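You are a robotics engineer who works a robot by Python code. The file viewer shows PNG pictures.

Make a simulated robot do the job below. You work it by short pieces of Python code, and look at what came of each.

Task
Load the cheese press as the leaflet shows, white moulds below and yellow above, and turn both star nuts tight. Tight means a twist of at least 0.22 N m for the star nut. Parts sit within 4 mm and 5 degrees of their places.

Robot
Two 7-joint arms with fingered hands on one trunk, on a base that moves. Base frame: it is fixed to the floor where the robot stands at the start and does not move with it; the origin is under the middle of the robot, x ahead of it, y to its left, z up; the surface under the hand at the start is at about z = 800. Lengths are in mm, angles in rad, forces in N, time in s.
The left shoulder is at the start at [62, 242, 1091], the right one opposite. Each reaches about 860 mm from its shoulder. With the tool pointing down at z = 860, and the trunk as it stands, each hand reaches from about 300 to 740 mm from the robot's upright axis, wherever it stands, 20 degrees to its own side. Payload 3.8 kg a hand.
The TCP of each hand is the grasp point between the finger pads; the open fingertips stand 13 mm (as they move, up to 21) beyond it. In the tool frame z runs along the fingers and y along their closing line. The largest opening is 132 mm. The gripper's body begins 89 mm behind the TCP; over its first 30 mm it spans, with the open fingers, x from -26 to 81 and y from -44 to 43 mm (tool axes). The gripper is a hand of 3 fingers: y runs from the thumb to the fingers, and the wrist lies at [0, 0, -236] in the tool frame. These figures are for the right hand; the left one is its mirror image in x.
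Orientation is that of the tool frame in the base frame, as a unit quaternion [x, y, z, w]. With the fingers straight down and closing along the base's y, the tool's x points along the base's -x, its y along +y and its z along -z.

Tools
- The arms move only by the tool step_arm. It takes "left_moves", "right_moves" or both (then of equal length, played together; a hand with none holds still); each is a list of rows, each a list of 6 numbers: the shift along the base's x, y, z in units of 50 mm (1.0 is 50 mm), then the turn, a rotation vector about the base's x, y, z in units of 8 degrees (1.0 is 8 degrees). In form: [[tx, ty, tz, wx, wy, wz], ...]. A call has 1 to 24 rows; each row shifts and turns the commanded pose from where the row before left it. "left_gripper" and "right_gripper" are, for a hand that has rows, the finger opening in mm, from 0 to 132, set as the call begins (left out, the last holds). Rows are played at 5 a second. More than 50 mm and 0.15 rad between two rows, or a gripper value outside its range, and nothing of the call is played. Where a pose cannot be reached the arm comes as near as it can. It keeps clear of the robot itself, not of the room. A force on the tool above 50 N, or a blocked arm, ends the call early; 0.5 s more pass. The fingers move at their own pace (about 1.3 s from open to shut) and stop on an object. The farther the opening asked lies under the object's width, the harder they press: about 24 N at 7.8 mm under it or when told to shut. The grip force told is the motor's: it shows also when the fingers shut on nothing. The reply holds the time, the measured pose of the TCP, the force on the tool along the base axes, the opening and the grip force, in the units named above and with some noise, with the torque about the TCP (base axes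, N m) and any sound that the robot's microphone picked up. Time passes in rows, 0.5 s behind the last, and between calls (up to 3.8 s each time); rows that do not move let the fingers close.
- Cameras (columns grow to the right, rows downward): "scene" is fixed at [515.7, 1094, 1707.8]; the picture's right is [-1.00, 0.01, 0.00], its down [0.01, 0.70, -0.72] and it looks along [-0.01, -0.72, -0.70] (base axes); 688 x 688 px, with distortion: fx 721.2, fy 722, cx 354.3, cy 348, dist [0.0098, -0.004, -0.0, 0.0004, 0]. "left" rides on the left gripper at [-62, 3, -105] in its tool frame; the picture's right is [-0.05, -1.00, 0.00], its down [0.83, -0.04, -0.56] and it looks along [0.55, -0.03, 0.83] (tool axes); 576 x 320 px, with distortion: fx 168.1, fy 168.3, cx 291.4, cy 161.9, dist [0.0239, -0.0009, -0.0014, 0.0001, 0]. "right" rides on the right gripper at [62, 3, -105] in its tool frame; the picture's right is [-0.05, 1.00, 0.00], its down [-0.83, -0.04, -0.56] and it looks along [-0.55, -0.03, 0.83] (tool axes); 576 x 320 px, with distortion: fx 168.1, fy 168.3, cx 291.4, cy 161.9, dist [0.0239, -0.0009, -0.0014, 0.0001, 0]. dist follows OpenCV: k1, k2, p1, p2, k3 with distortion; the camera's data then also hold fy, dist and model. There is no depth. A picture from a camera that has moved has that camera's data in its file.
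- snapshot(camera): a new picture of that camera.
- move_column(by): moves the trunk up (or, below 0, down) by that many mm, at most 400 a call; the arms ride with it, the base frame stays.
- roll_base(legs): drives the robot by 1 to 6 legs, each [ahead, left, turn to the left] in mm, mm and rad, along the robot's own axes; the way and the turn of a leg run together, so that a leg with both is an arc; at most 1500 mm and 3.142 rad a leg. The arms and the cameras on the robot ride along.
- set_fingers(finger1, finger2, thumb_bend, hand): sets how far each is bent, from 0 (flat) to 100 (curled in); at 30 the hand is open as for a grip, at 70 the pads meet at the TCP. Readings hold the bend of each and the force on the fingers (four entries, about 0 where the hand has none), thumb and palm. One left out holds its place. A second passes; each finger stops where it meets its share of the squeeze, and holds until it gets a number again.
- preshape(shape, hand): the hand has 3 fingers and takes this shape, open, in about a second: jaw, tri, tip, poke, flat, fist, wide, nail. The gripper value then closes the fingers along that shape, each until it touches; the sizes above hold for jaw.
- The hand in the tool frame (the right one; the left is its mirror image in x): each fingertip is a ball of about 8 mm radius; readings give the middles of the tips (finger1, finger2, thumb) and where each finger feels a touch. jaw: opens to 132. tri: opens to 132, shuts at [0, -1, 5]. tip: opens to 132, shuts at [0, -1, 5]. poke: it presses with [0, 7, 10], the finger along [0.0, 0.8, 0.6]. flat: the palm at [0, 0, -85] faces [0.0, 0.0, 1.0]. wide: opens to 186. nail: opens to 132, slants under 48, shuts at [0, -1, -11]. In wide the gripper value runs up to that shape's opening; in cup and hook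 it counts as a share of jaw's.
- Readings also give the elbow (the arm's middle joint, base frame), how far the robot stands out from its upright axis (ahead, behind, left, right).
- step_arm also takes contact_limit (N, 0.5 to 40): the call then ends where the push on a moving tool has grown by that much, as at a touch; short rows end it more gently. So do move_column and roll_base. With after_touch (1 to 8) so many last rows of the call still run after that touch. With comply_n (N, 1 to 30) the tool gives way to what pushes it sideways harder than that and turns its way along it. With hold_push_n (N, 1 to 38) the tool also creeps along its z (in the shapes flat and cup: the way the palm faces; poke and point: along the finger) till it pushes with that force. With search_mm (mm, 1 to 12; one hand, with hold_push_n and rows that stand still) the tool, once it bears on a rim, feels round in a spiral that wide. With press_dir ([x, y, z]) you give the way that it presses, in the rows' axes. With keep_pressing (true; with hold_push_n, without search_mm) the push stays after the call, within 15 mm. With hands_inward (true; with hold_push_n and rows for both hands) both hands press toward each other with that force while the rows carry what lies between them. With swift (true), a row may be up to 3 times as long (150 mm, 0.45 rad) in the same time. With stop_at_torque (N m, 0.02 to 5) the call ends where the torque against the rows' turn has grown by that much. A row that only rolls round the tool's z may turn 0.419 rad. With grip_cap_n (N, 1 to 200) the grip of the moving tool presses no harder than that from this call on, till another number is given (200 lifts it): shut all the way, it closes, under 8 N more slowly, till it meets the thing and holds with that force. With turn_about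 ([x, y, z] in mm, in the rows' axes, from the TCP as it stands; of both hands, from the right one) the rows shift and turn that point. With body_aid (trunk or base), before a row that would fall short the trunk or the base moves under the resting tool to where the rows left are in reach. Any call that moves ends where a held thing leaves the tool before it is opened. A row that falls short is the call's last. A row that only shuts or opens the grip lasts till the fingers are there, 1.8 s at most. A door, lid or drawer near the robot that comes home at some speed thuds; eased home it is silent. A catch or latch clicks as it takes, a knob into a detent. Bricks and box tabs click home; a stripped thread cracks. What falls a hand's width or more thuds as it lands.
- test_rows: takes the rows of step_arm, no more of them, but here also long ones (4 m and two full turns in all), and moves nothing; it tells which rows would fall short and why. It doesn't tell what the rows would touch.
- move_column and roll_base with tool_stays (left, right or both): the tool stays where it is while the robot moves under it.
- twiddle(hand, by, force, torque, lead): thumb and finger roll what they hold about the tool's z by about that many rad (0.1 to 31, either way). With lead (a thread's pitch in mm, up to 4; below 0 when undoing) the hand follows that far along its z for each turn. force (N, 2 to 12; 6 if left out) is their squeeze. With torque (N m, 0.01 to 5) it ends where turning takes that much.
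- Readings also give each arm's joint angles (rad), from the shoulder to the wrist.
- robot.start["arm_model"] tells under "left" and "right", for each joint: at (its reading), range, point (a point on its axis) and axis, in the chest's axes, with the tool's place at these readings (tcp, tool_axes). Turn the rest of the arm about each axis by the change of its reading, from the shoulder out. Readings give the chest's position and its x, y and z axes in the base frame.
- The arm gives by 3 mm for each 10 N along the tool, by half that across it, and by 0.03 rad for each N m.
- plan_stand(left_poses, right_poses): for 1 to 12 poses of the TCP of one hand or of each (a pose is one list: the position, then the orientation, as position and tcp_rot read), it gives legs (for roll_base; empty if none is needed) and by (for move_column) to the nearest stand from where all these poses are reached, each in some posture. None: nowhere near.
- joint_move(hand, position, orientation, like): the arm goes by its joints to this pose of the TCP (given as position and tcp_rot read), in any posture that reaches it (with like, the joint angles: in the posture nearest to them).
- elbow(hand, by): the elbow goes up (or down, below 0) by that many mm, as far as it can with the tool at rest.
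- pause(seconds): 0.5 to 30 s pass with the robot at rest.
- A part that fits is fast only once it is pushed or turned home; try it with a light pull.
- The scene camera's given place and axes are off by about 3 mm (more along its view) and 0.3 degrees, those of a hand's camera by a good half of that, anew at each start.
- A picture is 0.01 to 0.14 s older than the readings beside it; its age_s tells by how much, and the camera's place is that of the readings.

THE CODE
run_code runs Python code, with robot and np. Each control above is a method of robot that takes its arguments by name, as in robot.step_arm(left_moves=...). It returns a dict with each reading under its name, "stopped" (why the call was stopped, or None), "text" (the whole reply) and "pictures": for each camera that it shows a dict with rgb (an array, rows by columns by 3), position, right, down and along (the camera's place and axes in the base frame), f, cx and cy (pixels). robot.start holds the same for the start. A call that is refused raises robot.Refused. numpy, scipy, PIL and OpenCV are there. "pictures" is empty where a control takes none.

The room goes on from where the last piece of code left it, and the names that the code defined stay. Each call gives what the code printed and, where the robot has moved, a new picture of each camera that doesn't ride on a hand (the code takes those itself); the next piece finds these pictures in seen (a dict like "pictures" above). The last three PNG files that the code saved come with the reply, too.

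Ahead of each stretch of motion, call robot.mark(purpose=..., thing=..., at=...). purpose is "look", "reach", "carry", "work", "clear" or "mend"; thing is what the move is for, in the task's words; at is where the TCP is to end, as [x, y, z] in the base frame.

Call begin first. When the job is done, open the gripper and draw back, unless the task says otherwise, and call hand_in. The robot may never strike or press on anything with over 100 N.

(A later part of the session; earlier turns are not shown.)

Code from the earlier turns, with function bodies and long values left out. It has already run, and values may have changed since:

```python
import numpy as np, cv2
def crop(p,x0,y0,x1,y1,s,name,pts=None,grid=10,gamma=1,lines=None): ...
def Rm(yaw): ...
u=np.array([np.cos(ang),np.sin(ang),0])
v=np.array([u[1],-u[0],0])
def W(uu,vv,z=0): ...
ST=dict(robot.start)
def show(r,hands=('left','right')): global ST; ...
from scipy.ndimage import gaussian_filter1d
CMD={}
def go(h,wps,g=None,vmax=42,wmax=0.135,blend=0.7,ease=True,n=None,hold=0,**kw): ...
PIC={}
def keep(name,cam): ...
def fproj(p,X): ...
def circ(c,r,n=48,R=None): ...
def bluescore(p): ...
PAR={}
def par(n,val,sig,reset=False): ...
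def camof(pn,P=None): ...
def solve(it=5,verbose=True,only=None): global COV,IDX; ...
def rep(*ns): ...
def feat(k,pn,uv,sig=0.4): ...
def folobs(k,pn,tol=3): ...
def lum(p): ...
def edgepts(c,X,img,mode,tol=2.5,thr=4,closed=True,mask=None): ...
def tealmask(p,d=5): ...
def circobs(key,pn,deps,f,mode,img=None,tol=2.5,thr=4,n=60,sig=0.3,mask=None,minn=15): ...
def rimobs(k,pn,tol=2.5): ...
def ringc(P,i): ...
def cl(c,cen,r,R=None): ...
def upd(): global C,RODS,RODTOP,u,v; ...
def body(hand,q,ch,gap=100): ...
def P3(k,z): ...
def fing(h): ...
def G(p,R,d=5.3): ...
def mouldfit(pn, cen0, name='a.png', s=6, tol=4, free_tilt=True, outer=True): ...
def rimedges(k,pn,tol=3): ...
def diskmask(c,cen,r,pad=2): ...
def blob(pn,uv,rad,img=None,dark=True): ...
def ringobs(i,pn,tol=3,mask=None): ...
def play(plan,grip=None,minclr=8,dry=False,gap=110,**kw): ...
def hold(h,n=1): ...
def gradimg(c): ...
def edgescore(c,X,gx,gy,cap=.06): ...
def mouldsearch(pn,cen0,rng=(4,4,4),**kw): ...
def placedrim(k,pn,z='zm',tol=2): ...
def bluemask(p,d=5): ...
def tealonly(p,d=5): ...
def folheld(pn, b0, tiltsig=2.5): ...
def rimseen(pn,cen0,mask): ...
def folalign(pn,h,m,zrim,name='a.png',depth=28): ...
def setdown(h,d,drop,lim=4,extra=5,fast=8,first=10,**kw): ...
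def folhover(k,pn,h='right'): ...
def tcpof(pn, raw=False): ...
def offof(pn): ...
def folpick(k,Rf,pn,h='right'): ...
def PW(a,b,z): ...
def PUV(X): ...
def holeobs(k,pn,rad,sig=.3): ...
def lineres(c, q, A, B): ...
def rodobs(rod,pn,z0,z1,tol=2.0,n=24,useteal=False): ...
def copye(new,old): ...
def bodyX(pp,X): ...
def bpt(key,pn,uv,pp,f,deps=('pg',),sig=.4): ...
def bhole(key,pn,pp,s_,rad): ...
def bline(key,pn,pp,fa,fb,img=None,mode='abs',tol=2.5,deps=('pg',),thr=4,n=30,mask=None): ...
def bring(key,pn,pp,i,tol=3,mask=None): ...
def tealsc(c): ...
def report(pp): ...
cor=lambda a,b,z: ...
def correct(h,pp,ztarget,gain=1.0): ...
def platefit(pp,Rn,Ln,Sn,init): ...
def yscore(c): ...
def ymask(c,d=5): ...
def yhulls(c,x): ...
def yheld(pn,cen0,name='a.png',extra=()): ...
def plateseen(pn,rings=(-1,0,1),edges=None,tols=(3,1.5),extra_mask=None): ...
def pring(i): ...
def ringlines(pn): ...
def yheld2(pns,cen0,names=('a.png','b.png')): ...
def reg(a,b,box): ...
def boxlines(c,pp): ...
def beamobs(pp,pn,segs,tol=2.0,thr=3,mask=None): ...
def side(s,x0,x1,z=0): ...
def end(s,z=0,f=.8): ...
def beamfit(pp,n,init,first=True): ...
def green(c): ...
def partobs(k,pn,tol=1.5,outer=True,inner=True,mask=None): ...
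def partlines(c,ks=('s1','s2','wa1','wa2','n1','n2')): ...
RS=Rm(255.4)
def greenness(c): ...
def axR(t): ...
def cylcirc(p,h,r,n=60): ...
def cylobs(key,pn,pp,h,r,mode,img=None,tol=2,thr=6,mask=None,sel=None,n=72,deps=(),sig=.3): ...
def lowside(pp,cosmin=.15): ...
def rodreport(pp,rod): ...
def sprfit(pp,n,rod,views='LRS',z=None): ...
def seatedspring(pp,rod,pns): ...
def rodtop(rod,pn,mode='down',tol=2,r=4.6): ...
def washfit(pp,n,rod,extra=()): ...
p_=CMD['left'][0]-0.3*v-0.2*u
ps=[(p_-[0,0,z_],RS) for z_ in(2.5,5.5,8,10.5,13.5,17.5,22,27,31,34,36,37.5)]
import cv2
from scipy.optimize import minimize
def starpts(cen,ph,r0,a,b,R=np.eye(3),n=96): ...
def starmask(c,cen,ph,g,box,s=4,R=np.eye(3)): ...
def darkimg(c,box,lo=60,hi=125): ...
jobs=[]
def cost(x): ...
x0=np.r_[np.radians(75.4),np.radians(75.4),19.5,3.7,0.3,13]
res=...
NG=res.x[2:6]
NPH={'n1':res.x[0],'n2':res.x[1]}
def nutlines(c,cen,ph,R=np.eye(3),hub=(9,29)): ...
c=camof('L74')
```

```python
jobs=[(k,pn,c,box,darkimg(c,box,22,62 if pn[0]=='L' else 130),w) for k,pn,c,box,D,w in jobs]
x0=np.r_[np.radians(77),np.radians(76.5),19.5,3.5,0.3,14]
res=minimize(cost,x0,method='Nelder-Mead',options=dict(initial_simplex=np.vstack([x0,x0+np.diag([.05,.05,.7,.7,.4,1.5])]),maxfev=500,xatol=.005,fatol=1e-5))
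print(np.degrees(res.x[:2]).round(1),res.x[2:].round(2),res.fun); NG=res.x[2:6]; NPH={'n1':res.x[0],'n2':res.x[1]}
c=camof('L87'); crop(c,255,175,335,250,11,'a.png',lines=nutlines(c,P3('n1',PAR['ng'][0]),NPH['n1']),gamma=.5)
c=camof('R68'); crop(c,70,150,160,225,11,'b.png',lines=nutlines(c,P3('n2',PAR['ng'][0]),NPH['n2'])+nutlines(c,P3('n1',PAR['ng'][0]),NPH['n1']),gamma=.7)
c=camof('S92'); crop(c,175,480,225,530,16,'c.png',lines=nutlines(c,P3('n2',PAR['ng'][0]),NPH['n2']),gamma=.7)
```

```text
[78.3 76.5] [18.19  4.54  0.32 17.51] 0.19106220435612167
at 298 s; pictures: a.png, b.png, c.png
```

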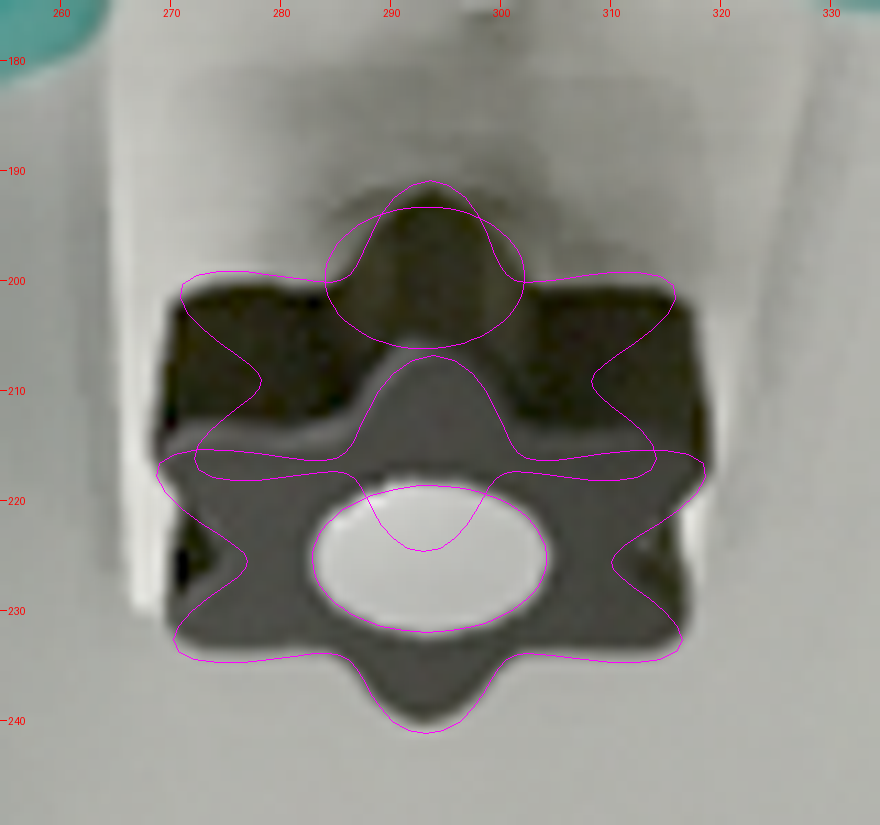

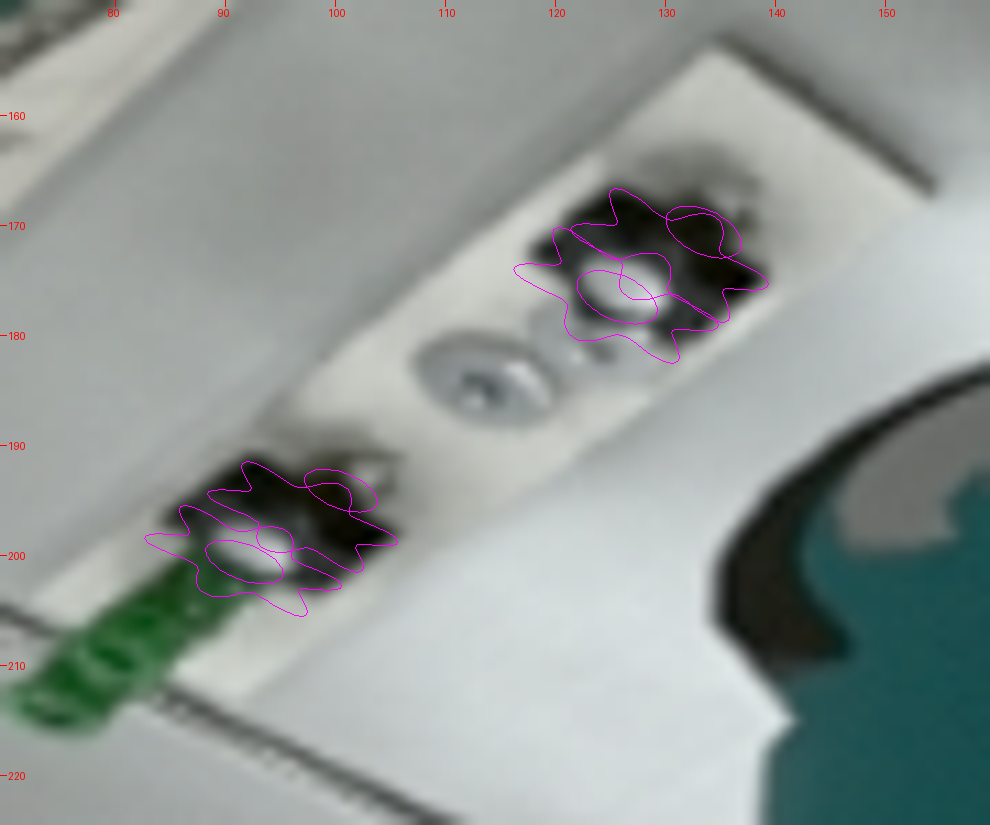

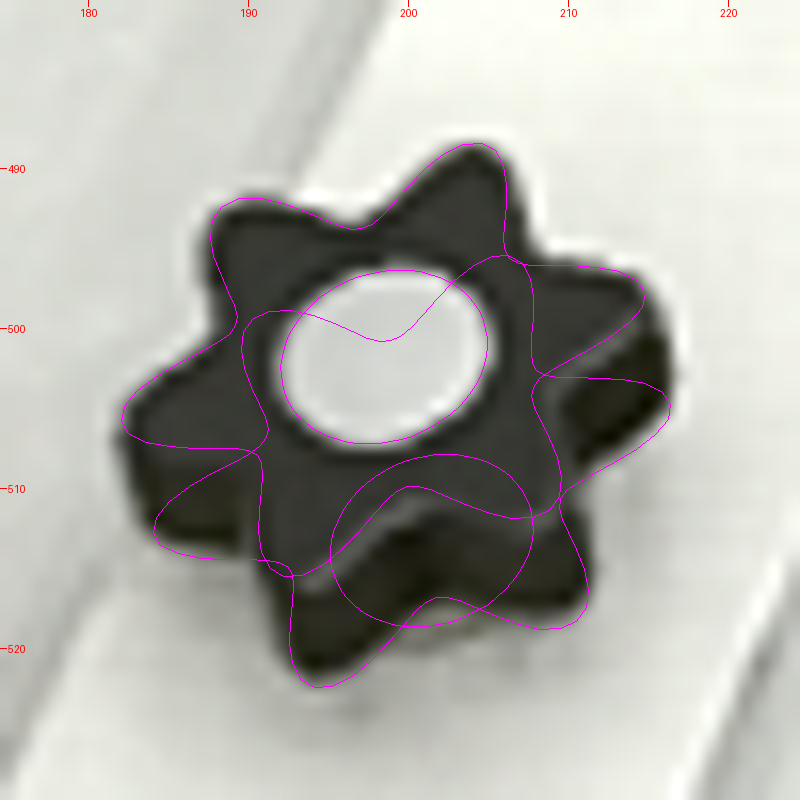

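```python
NG=np.array([19.1,3.7,.3,16.5])
robot.mark(purpose='clear',thing='washer on left rod',at=[float(x) for x in CMD['left'][0]+[0,0,60]])
r=show(robot.preshape(shape='jaw',hand='left'),('left',)); fing('left')
pU=CMD['left'][0]+[0,0,62]
RN1=Rm(77.5+240)
robot.mark(purpose='reach',thing='star nut',at=[float(x) for x in P3('n1',835.5)])
pN=P3('n1',868)-np.array([0.3,1.8,1.0])
go('left',[(pU,RS),(W(235,115,1095),Rm(275)),(W(248,180,950),Rm(310)),(pN+[0,0,25],RN1),(pN,RN1)],g=62,gap=100,minclr=8,hold=1); fing('left')
keep('L93','left'); keep('S93','scene')
for tol in(3,1.5):
    partobs('n1','L93',tol); solve(3,verbose=False)
rep('n1','ng','e_L93'); print(offof('L93'))
c=camof('L93'); crop(c,220,70,360,210,6,'a.png',lines=nutlines(c,P3('n1',PAR['ng'][0]-.5),NPH['n1']),gamma=.6); crop(PIC['S93'],335,240,415,335,9,'b.png')
```

```text
t 299.0 stopped: None | base [157.9, 232.7, -0.109] chest [142.8, 234.9, 1179.4]
  left [483.6, 313.6, 1060.1] uv [180.5   0.2] yaw 255.5 z [ 0.003 -0.    -1.   ] F [0.7, -0.6, 0.0] M [0.02, 0.0, 0.0] gap 123.2 grip 0.0
    q [2.117, 1.121, -1.571, 2.236, -1.145, 1.335, 1.321] elbow [457.2, 607.8, 1354.7] clr (51, 'palm-L')
   tips [[-11.8, 72.2, 5.4], [11.1, 71.8, 4.8], [0.4, -70.4, 5.2]] forces [0.0, 0.0, 0.0, 0.0, 0.0, 0.1] bend [31.0, 31.0, 33.0]
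  check left: rows 14 err 0.0 clr (5, 'finger-L') margin 0.31 q [1.77, 0.82, -1.86, 1.5, -1.32, 1.07, 1.88] elbow [ 521.  547. 1240.]
Traceback (most recent call last):
  File "code143", line 8, in <module>
    go('left',[(pU,RS),(W(235,115,1095),Rm(275)),(W(248,180,950),Rm(310)),(pN+[0,0,25],RN1),(pN,RN1)],g=62,gap=100,minclr=8,hold=1); fing('left')
    ~~^^^^^^^^^^^^^^^^^^^^^^^^^^^^^^^^^^^^^^^^^^^^^^^^^^^^^^^^^^^^^^^^^^^^^^^^^^^^^^^^^^^^^^^^^^^^^^^^^^^^^^^^^^^^^^^^^^^^^^^^^^^^^
  File "code18", line 65, in go
    return play({h:ps_},None if g is None else {h:g},**kw)
  File "code28", line 7, in play
    if not dry and (em>2 or cl<minclr): raise RuntimeError('plan not safe')
                                        ^^^^^^^^^^^^^^^^^^^^^^^^^^^^^^^^^^^
RuntimeError: plan not safe
at 299 s; pictures: scene
```

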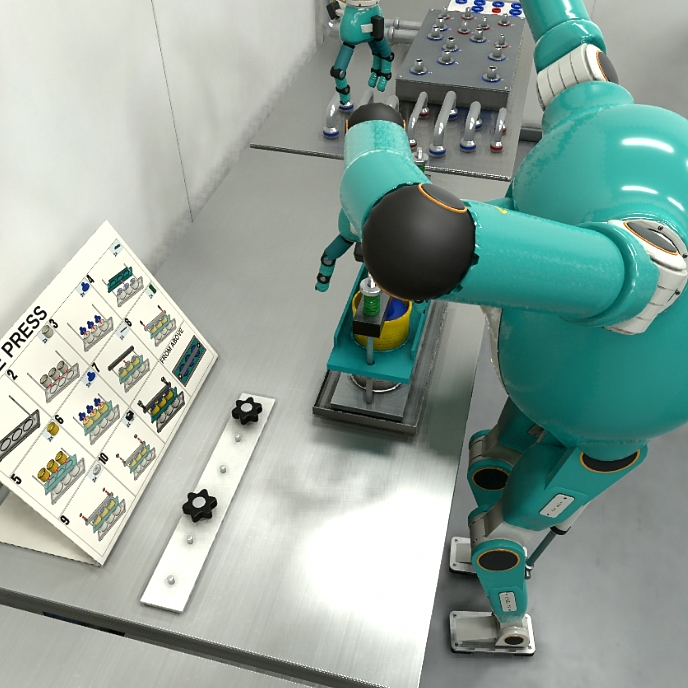

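```python
pU=CMD['left'][0]+[0,0,78]
go('left',[(pU,RS),(W(245,125,1120),Rm(275)),(W(250,182,960),Rm(310)),(pN+[0,0,25],RN1),(pN,RN1)],g=62,gap=100,minclr=12,hold=1); fing('left')
keep('L93','left'); keep('S93','scene')
for tol in(3,1.5):
    partobs('n1','L93',tol); solve(3,verbose=False)
rep('n1','ng','e_L93'); print(offof('L93'))
c=camof('L93'); crop(c,220,70,360,210,6,'a.png',lines=nutlines(c,P3('n1',PAR['ng'][0]-.5),NPH['n1']),gamma=.6); crop(PIC['S93'],335,240,415,335,9,'b.png')
```

```text
check left: rows 15 err 0.0 clr (18, 'finger-L') margin 0.31 q [1.77, 0.82, -1.86, 1.5, -1.32, 1.07, 1.88] elbow [ 521.  546. 1240.]
t 302.3 stopped: None | base [157.9, 232.7, -0.109] chest [142.4, 234.9, 1179.8]
  left [679.3, 332.1, 865.7] uv [247.6 185. ] yaw 317.4 z [-0.001 -0.004 -1.   ] F [-0.6, -0.8, -0.1] M [0.02, 0.0, -0.01] gap 62.0 grip 0.0
    q [1.761, 0.82, -1.854, 1.494, -1.323, 1.07, 1.871] elbow [524.3, 549.2, 1240.9] clr (129, 'cam-L')
  extra: ["left joints allow a turn about the tool's z of: [4.887, -1.396]"]
    off cmd [ 2.1  0.8 -1.3] [-0.21  0.08 -0.06]
   tips [[-12.7, 39.3, 4.6], [12.4, 39.8, 5.3], [0.2, -39.2, 4.4]] forces [0.1, 0.0, 0.0, 0.0, 0.0, 0.0] bend [51.0, 51.0, 51.0]
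n1 [677.4 333.2] +- [0.2 0.3]
ng [838.2   9. ] +- [0.5 0. ]
e_L93 [ 0.3  1.4  0.3 -0.9  0.2  0. ] +- [0.4 0.3 0.7 1.4 1.4 1.5]
[ 1.96691336  0.43176343 -0.18202985]
at 302 s; pictures: scene, a.png, b.png
```

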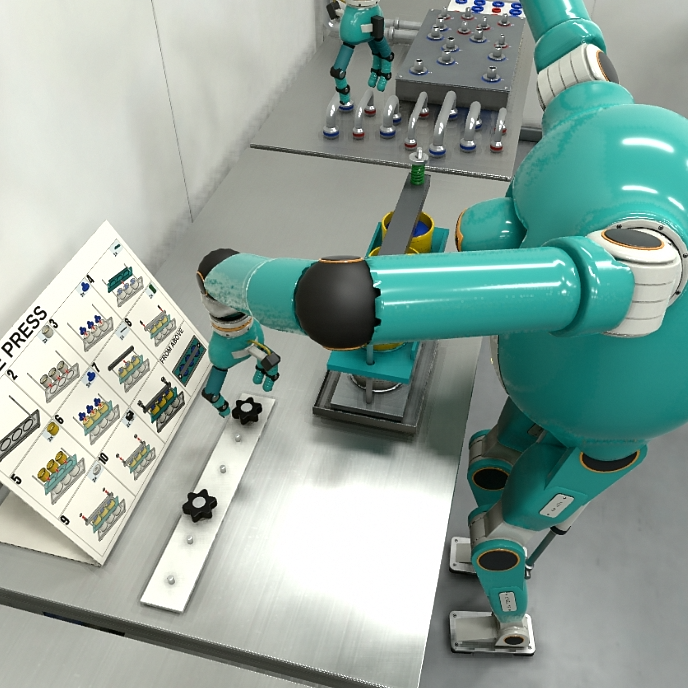

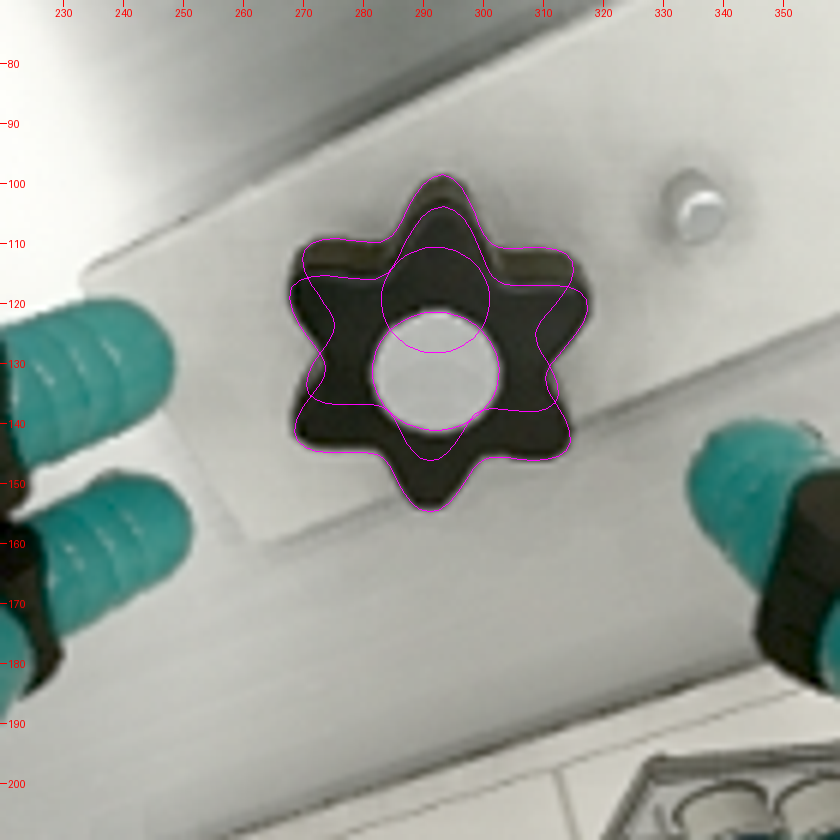

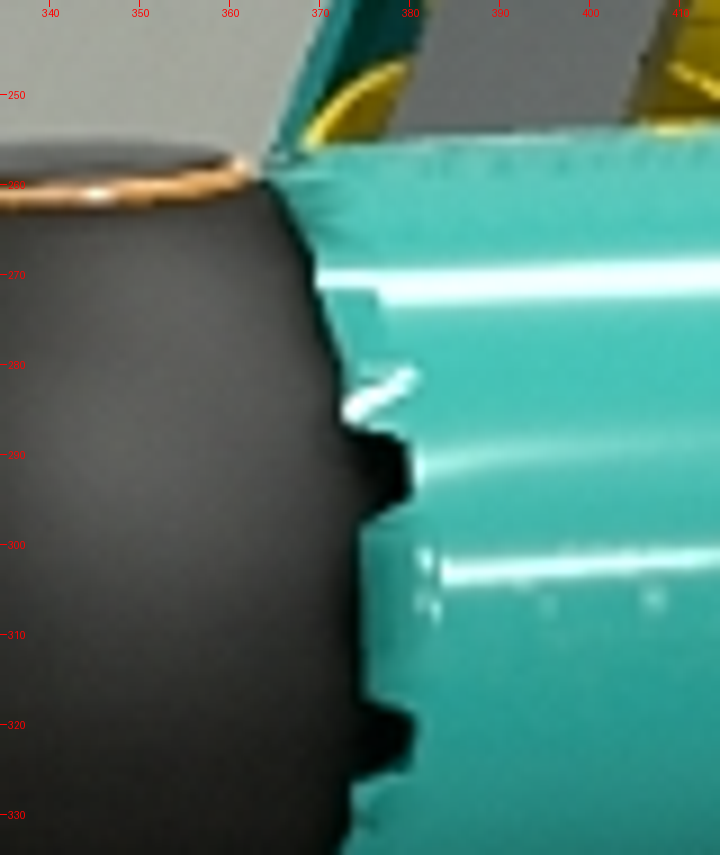

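```python
o=offof('L93'); pN=P3('n1',835.3)-np.r_[1.4,1.0,0.3]
go('left',[(pN,RN1)],vmax=13,gap=62)
keep('L94','left')
r=go('left',[(CMD['left'][0],None)],g=20,n=1,grip_cap_n=10,gap=40); fing('left'); print(r.get('left_touch'))
keep('L95','left')
c=camof('L94'); crop(c,220,90,360,210,6,'a.png',lines=nutlines(c,P3('n1',PAR['ng'][0]-.5),NPH['n1']),gamma=.6)
c=camof('L95'); crop(c,220,90,360,210,6,'b.png',lines=nutlines(c,P3('n1',PAR['ng'][0]-.5),NPH['n1']),gamma=.6)
```

```text
check left: rows 4 err 0.0 clr (123, 'fore-L') margin 0.69 q [1.71, 0.78, -1.87, 1.47, -1.36, 1.02, 1.88] elbow [ 524.  542. 1221.]
t 303.5 stopped: None | base [157.9, 232.7, -0.109] chest [142.3, 234.9, 1179.8]
  left [678.6, 333.5, 833.3] uv [248.8 183.9] yaw 317.4 z [-0.001 -0.004 -1.   ] F [0.3, -0.3, -0.4] M [-0.01, 0.01, 0.0] gap 62.0 grip 0.1
    q [1.707, 0.787, -1.869, 1.463, -1.356, 1.025, 1.873] elbow [525.4, 543.4, 1218.1] clr (125, 'fore-L')
  extra: ["left joints allow a turn about the tool's z of: [4.887, -1.396]"]
    off cmd [ 2.6  1.3 -1.7] [-0.21  0.08 -0.06]
  check left: rows 1 err 0.0 clr (123, 'fore-L') margin 0.70 q [1.71, 0.78, -1.87, 1.47, -1.36, 1.03, 1.88] elbow [ 524.  542. 1220.]
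t 304.7 stopped: None | base [157.9, 232.7, -0.109] chest [142.3, 234.9, 1179.8]
  left [678.6, 333.4, 833.4] uv [248.7 184. ] yaw 317.3 z [-0.001 -0.004 -1.   ] F [0.3, 0.0, 0.2] M [0.02, -0.01, 0.02] gap 39.5 grip 10.2
    q [1.707, 0.787, -1.869, 1.463, -1.358, 1.025, 1.873] elbow [524.3, 542.3, 1220.3] clr (125, 'fore-L')
  extra: ['left_mean force: [0.04, 0.14, 0.3]', 'left_touch: [[-12.4, 21.8, 5.3], [11.0, 22.5, 4.9], [0.1, -21.8, 5.3]]', 'right_mean force: [0.24, 0.05, 0.21]', "left joints allow a turn about the tool's z of: [4.887, -1.396]"]
    off cmd [ 2.6  1.2 -1.6] [-0.21  0.08 -0.21]
   tips [[-12.2, 28.2, 5.4], [12.2, 28.3, 5.0], [-0.1, -28.7, 3.4]] forces [4.5, 4.5, 0.1, 0.1, 8.7, 0.0] bend [58.0, 58.0, 58.0]
[[-12.4, 21.8, 5.3], [11.0, 22.5, 4.9], [0.1, -21.8, 5.3]]
at 305 s; pictures: scene, a.png, b.png
```

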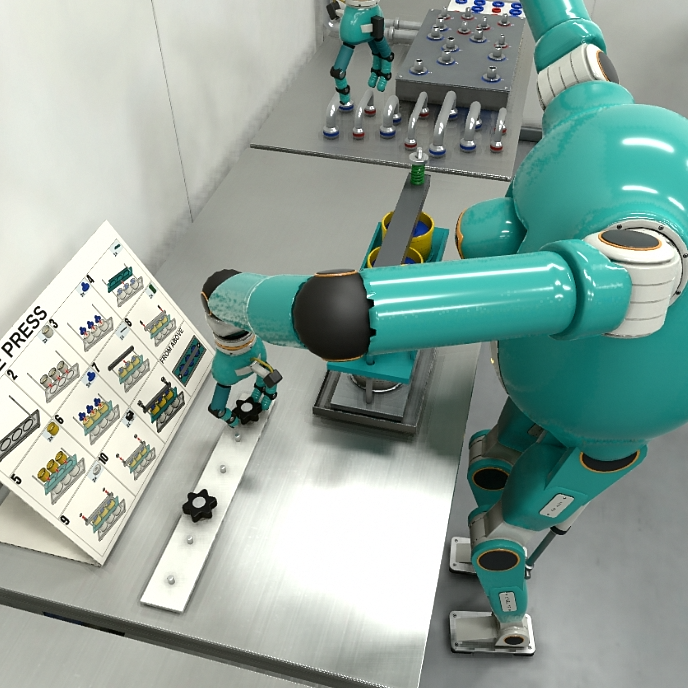

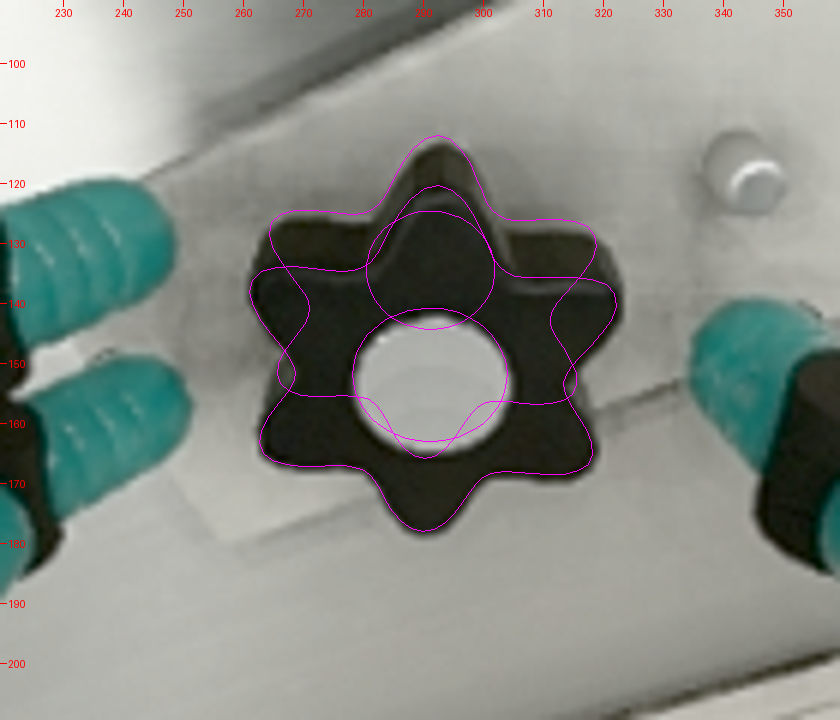

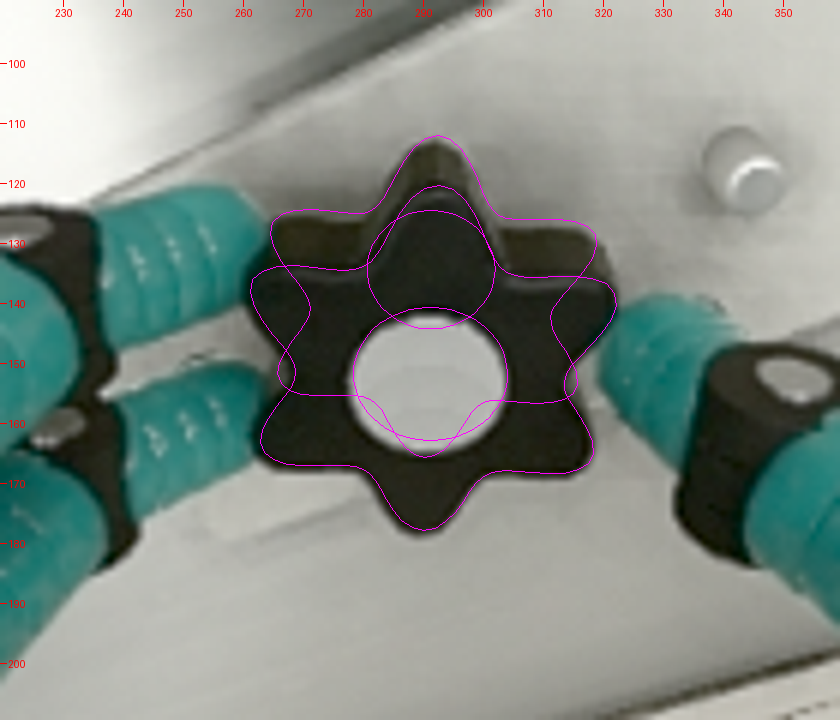

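```python
RNR=Rm(322); ty=RNR.apply([0,1,0])
robot.mark(purpose='carry',thing='star nut',at=[float(x) for x in P3('rodR',1110)])
pH=P3('rodR',1121)-0.5*ty-np.array([0.3,2.2,0])
p0=CMD['left'][0]
go('left',[(p0+[0,0,50],RN1),(W(225,175,990),RN1),(W(120,130,1130),RN1),(W(-70,50,1160),RNR),(pH+[0,0,24],RNR),(pH,RNR)],gap=44,minclr=8,vmax=42,blend=.6,hold=1); fing('left'); print(ST.get('left_touch'))
keep('L96','left'); keep('R96','right'); keep('S96','scene')
crop(PIC['L96'],230,90,350,210,7,'a.png',gamma=.7); crop(PIC['R96'],230,190,320,290,9,'b.png',gamma=.7); crop(PIC['S96'],380,110,460,190,10,'c.png')
```

```text
check left: rows 19 err 0.0 clr (22, 'finger-R') margin 0.44 q [2.49, 0.04, -1.51, 1.15, -0.81, 1.43, 2.55] elbow [ 394.  262. 1379.]
t 308.9 stopped: None | base [157.9, 232.7, -0.109] chest [142.6, 235.0, 1179.6]
  left [394.3, -35.0, 1121.3] uv [-179.3    1.5] yaw 322.1 z [ 0.001  0.002 -1.   ] F [0.4, -0.6, -0.9] M [0.0, 0.01, 0.01] gap 36.2 grip 9.8
    q [2.484, 0.04, -1.499, 1.15, -0.82, 1.435, 2.56] elbow [398.2, 261.2, 1378.0] clr (20, 'finger-R')
  extra: ['left_touch: [[-11.6, 19.9, 5.5], [11.2, 19.6, 5.7], [0.2, -21.0, 3.9]]', "left joints allow a turn about the tool's z of: [5.76, -0.873]"]
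    off cmd [1.6 1.6 0.3] [ 0.11 -0.04  0.08]
   tips [[-12.2, 26.3, 5.0], [12.5, 26.2, 4.6], [-0.1, -27.1, 3.6]] forces [4.2, 4.1, 0.0, 0.0, 8.6, 0.0] bend [59.0, 59.0, 59.0]
[[-11.6, 19.9, 5.5], [11.2, 19.6, 5.7], [0.2, -21.0, 3.9]]
at 309 s; pictures: scene, a.png, b.png, c.png
```

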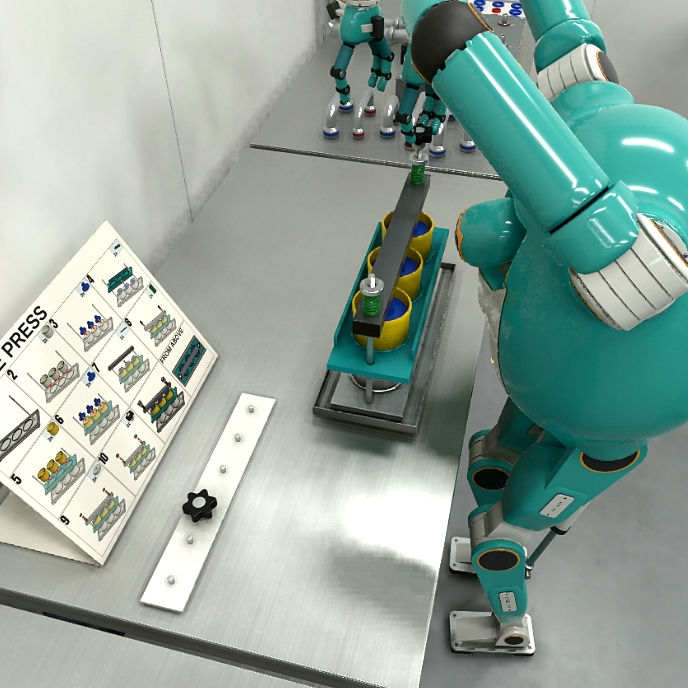

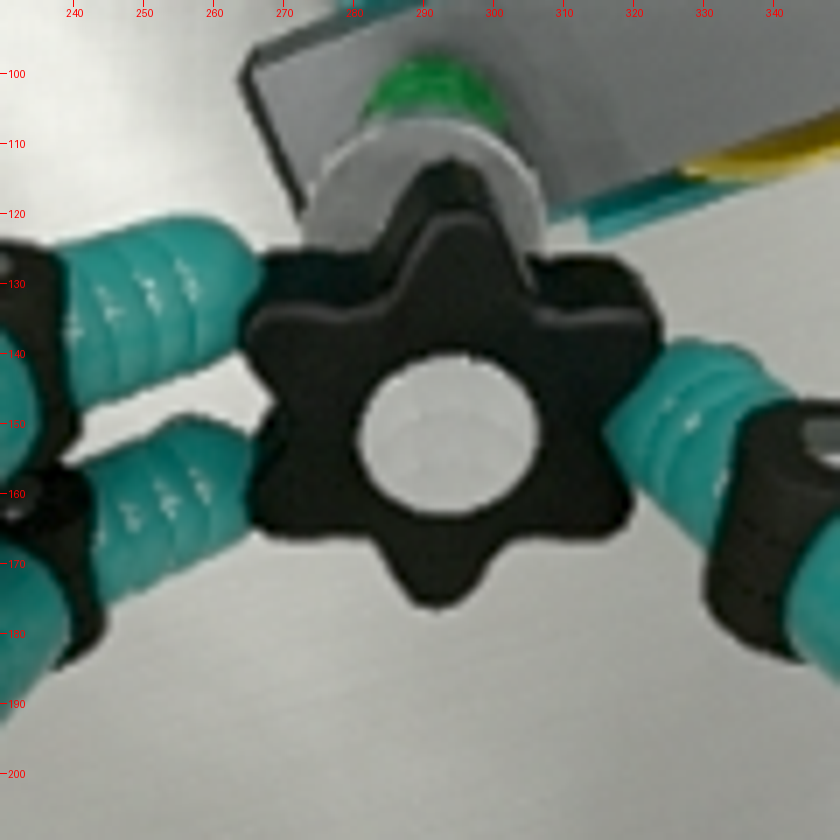

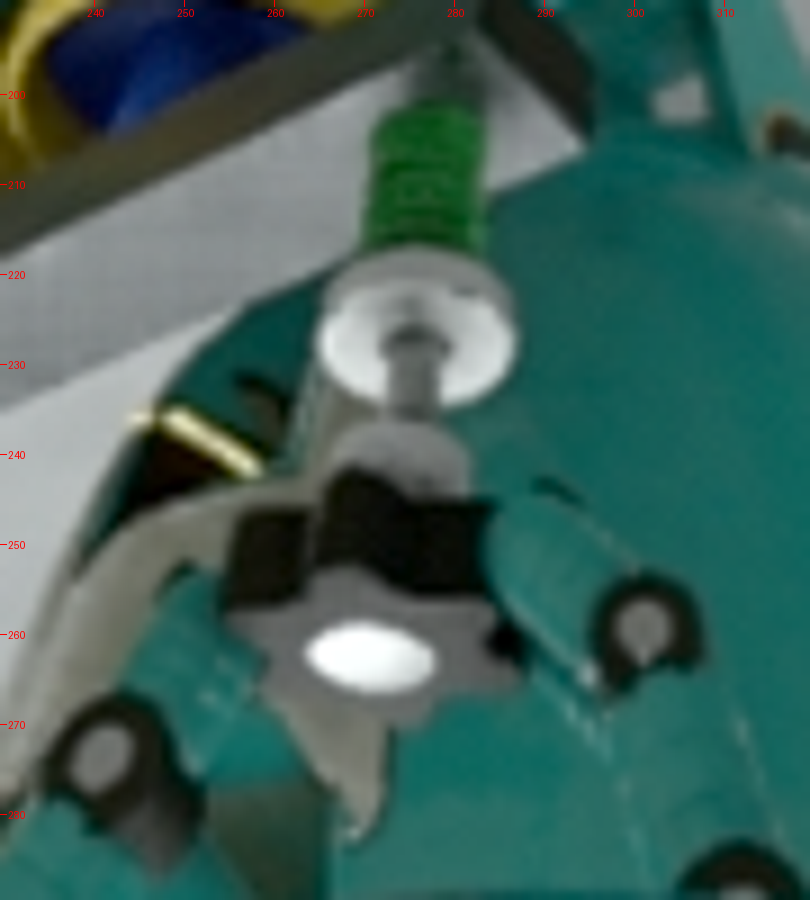

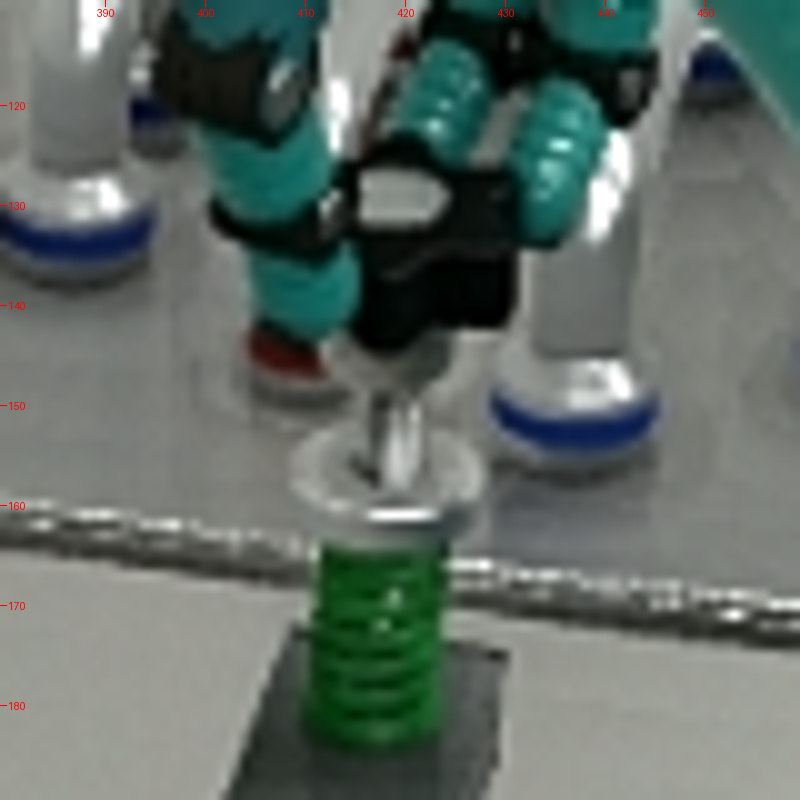

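```python
par('hub',[11.5,30.],[1,1])
def seatedwasher(pp,rod,pns):
    par(pp,np.r_[PAR[rod],1061,0,0],[1,1,1.5,3,3])
    for tol in(2.5,1.3):
        for pn,kind in pns:
            c=camof(pn)
            if kind=='full': cylobs(pp+'t',pn,pp,7.3,16.2,'abs',None,tol,10)
            else: cylobs(pp+'t',pn,pp,7.3,16.2,'abs',None,tol,10,sel=lowside(pp,0.3))
        solve(3,verbose=False)
    rodreport(pp,rod)
def nutfit(pp,n,rod,views='LRS',hubviews='RS',ph=None):
    gp=np.array(ST['left_position'])+CMD['left'][1].apply([0,-1.5,26]); par(pp,np.r_[gp,0,0],[2,2,2,30,30],reset=True); Q={}
    for tol in(3,2,1.3):
        for vw in views:
            pn=vw+str(n); c=camof(pn)
            q=[cylobs(pp+'cap',pn,pp,lambda P:P['hub'][1],lambda P:P['ng'][1],'down',None,tol,15,deps=('hub','ng'),mask=tealonly(c,1))]
            if vw in hubviews: q+=[cylobs(pp+'hub',pn,pp,.3,lambda P:P['hub'][0],'abs',None,min(tol,1.8),6,sel=lowside(pp,0.05),deps=('hub',),sig=.45)]
            Q[vw]=np.vstack(q)
        solve(3,verbose=False)
    d=rodreport(pp,rod); rep('hub')
    nutshow(pp,n,rod,views,Q,ph); return d
def nutshow(pp,n,rod,views,Q={},ph=None):
    if ph is None: M=CMD['left'][1].as_matrix(); ph=np.arctan2(M[1,0],M[0,0])
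    for vw,f in zip(views,'abc'):
        c=camof(vw+str(n)); p=PAR[pp]; R=axR(p[3:5]); top=p[:3]+R@[0,0,PAR['hub'][1]-.5]
        L=nutlines(c,top,ph,R,(PAR['hub'][0],PAR['hub'][1]-.5))+[cl(c,P3(rod,1088),5)]+[fproj(c,cylcirc(PAR['ws'+rod[-1]],7.3,16.2))]
        A=np.vstack(L); b=np.r_[np.maximum(A.min(0)-10,0),A.max(0)+10].astype(int); crop(c,*b,11,f+'.png',lines=L,pts=Q.get(vw),gamma=.6)
seatedspring('spR','rodR',[('L86',0),('R86',0),('L96',0),('R96',0),('S96',0)])
seatedwasher('wsR','rodR',[('L86','full'),('R86','full'),('S93','full'),('L96','low'),('R96','full'),('S96','low')])
rodobs('rodR','R96',1074,1084,n=10); rodobs('rodR','R86',1074,1086,n=10)
d=nutfit('np1',96,'rodR')
```

```text
bottom [ 392.3  -34.9 1022.6] off u,v -0.11 -0.38 tilt deg u,v [0. 0.]
spR [ 3.9230e+02 -3.4900e+01  1.0226e+03  5.0000e-01  3.0000e-01] +- [0.2 0.2 0.4 2.8 2.8]
bottom [ 392.8  -35.8 1062.5] off u,v -0.93 0.3 tilt deg u,v [-0.  0.]
wsR [ 3.9280e+02 -3.5800e+01  1.0625e+03  7.0000e-01 -6.0000e-01] +- [0.2 0.3 0.4 2.9 2.9]
rodR R96 8 off -0.1 sd 0.68
rodR R86 10 off -0.15 sd 0.34
bottom [ 394.8  -36.  1091.7] off u,v -0.51 2.32 tilt deg u,v [2.  0.6]
np1 [ 394.8  -36.  1091.7   18.5   31.3] +- [ 0.4  0.4  0.6 12.  12.4]
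hub [11.4 30. ] +- [0.4 0.4]
at 309 s; pictures: a.png, b.png, c.png
```

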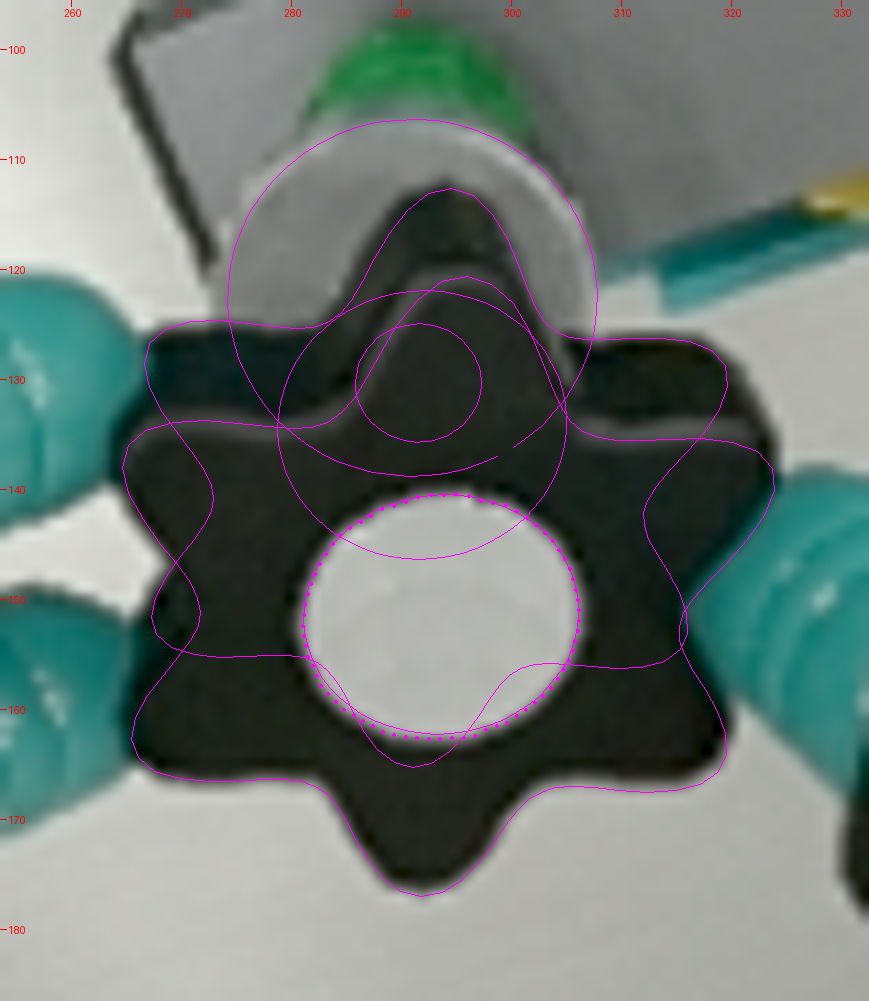

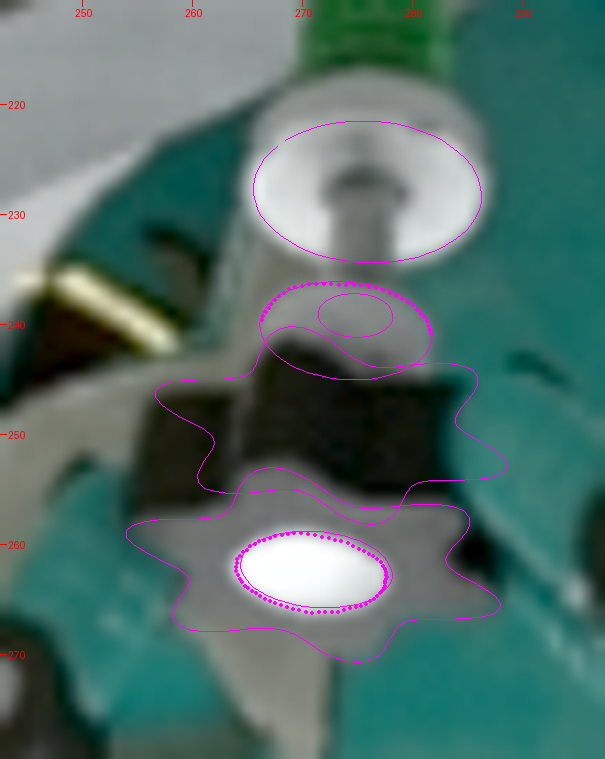

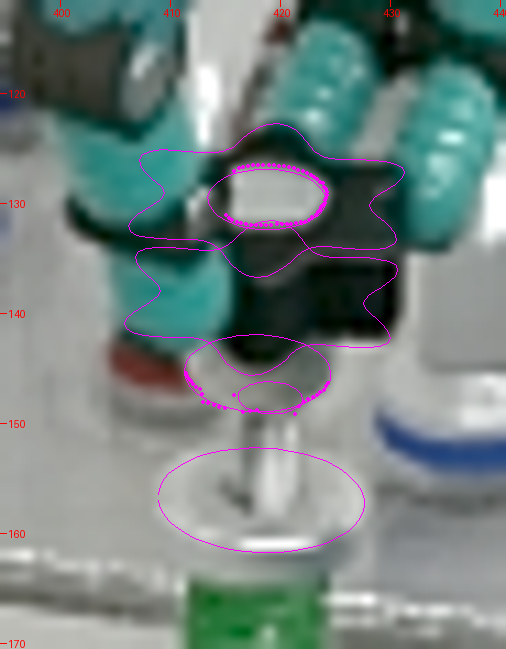

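```python
p_=CMD['left'][0]-2.3*v+0.3*u
ps=[(p_-[0,0,z_],RNR) for z_ in(0.5,1.5,3,5,7,9,11,13,15)]
r=play({'left':ps},gap=44,minclr=-99,contact_limit=3.5); fing('left'); print(r.get('left_touch'))
keep('L97','left'); keep('R97','right'); keep('S97','scene')
seatedspring('spR','rodR',[('L97',0),('R97',0)]); seatedwasher('wsR','rodR',[('L97','low'),('R97','low')])
d=nutfit('np2',97,'rodR')
```

```text
check left: rows 9 err 0.0 clr (13, 'finger-R') margin 0.42 q [2.47, 0.03, -1.51, 1.18, -0.83, 1.4, 2.58] elbow [ 398.  262. 1374.]
t 311.3 stopped: stopped in row 9 (left hand): the force on the tool changed by as much as was asked; the commanded pose now lies on the row's line, as far along as the tool got | base [157.9, 232.7, -0.109] chest [142.7, 234.6, 1179.5]
  left [392.4, -33.0, 1108.8] uv [-177.9   -0.9] yaw 322.1 z [ 0.001  0.002 -1.   ] F [0.7, -3.2, 1.5] M [-0.03, -0.03, 0.0] gap 36.2 grip 10.4
    q [2.473, 0.044, -1.51, 1.192, -0.831, 1.401, 2.581] elbow [399.4, 265.4, 1376.9] clr (13, 'finger-R')
  extra: ['left_touch: [[-11.8, 19.8, 5.8], [11.2, 20.1, 4.9], [-0.3, -21.4, 4.6]]', "left joints allow a turn about the tool's z of: [5.76, -0.873]", "stopped in row 9 (left hand): the force on the tool changed by as much as was asked; the commanded pose now lies on the row's line, as far along as the tool got"]
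    off cmd [1.8 2.8 0. ] [ 0.11 -0.04  0.08]
   tips [[-12.2, 26.3, 5.0], [12.5, 26.2, 4.6], [-0.1, -27.1, 3.6]] forces [4.7, 5.1, 0.0, 0.1, 8.7, 0.1] bend [59.0, 59.0, 59.0]
[[-11.8, 19.8, 5.8], [11.2, 20.1, 4.9], [-0.3, -21.4, 4.6]]
bottom [ 392.5  -34.6 1022.9] off u,v 0.28 -0.28 tilt deg u,v [0. 0.]
spR [ 3.9250e+02 -3.4600e+01  1.0229e+03  2.0000e-01  4.0000e-01] +- [0.2 0.2 0.4 2.8 2.8]
bottom [ 392.8  -35.5 1062.9] off u,v -0.52 0.3 tilt deg u,v [-0.  0.]
wsR [ 3.9280e+02 -3.5500e+01  1.0629e+03  4.0000e-01 -2.0000e-01] +- [0.2 0.2 0.4 2.9 2.9]
bottom [ 392.8  -35.5 1079.4] off u,v -0.58 0.24 tilt deg u,v [ 2.5 -0.8]
np2 [ 392.8  -35.5 1079.4   -1.9   45.9] +- [ 0.4  0.5  0.5 12.5 13.3]
hub [11.3 30.1] +- [0.3 0.4]
at 311 s; pictures: scene, a.png, b.png, c.png
```

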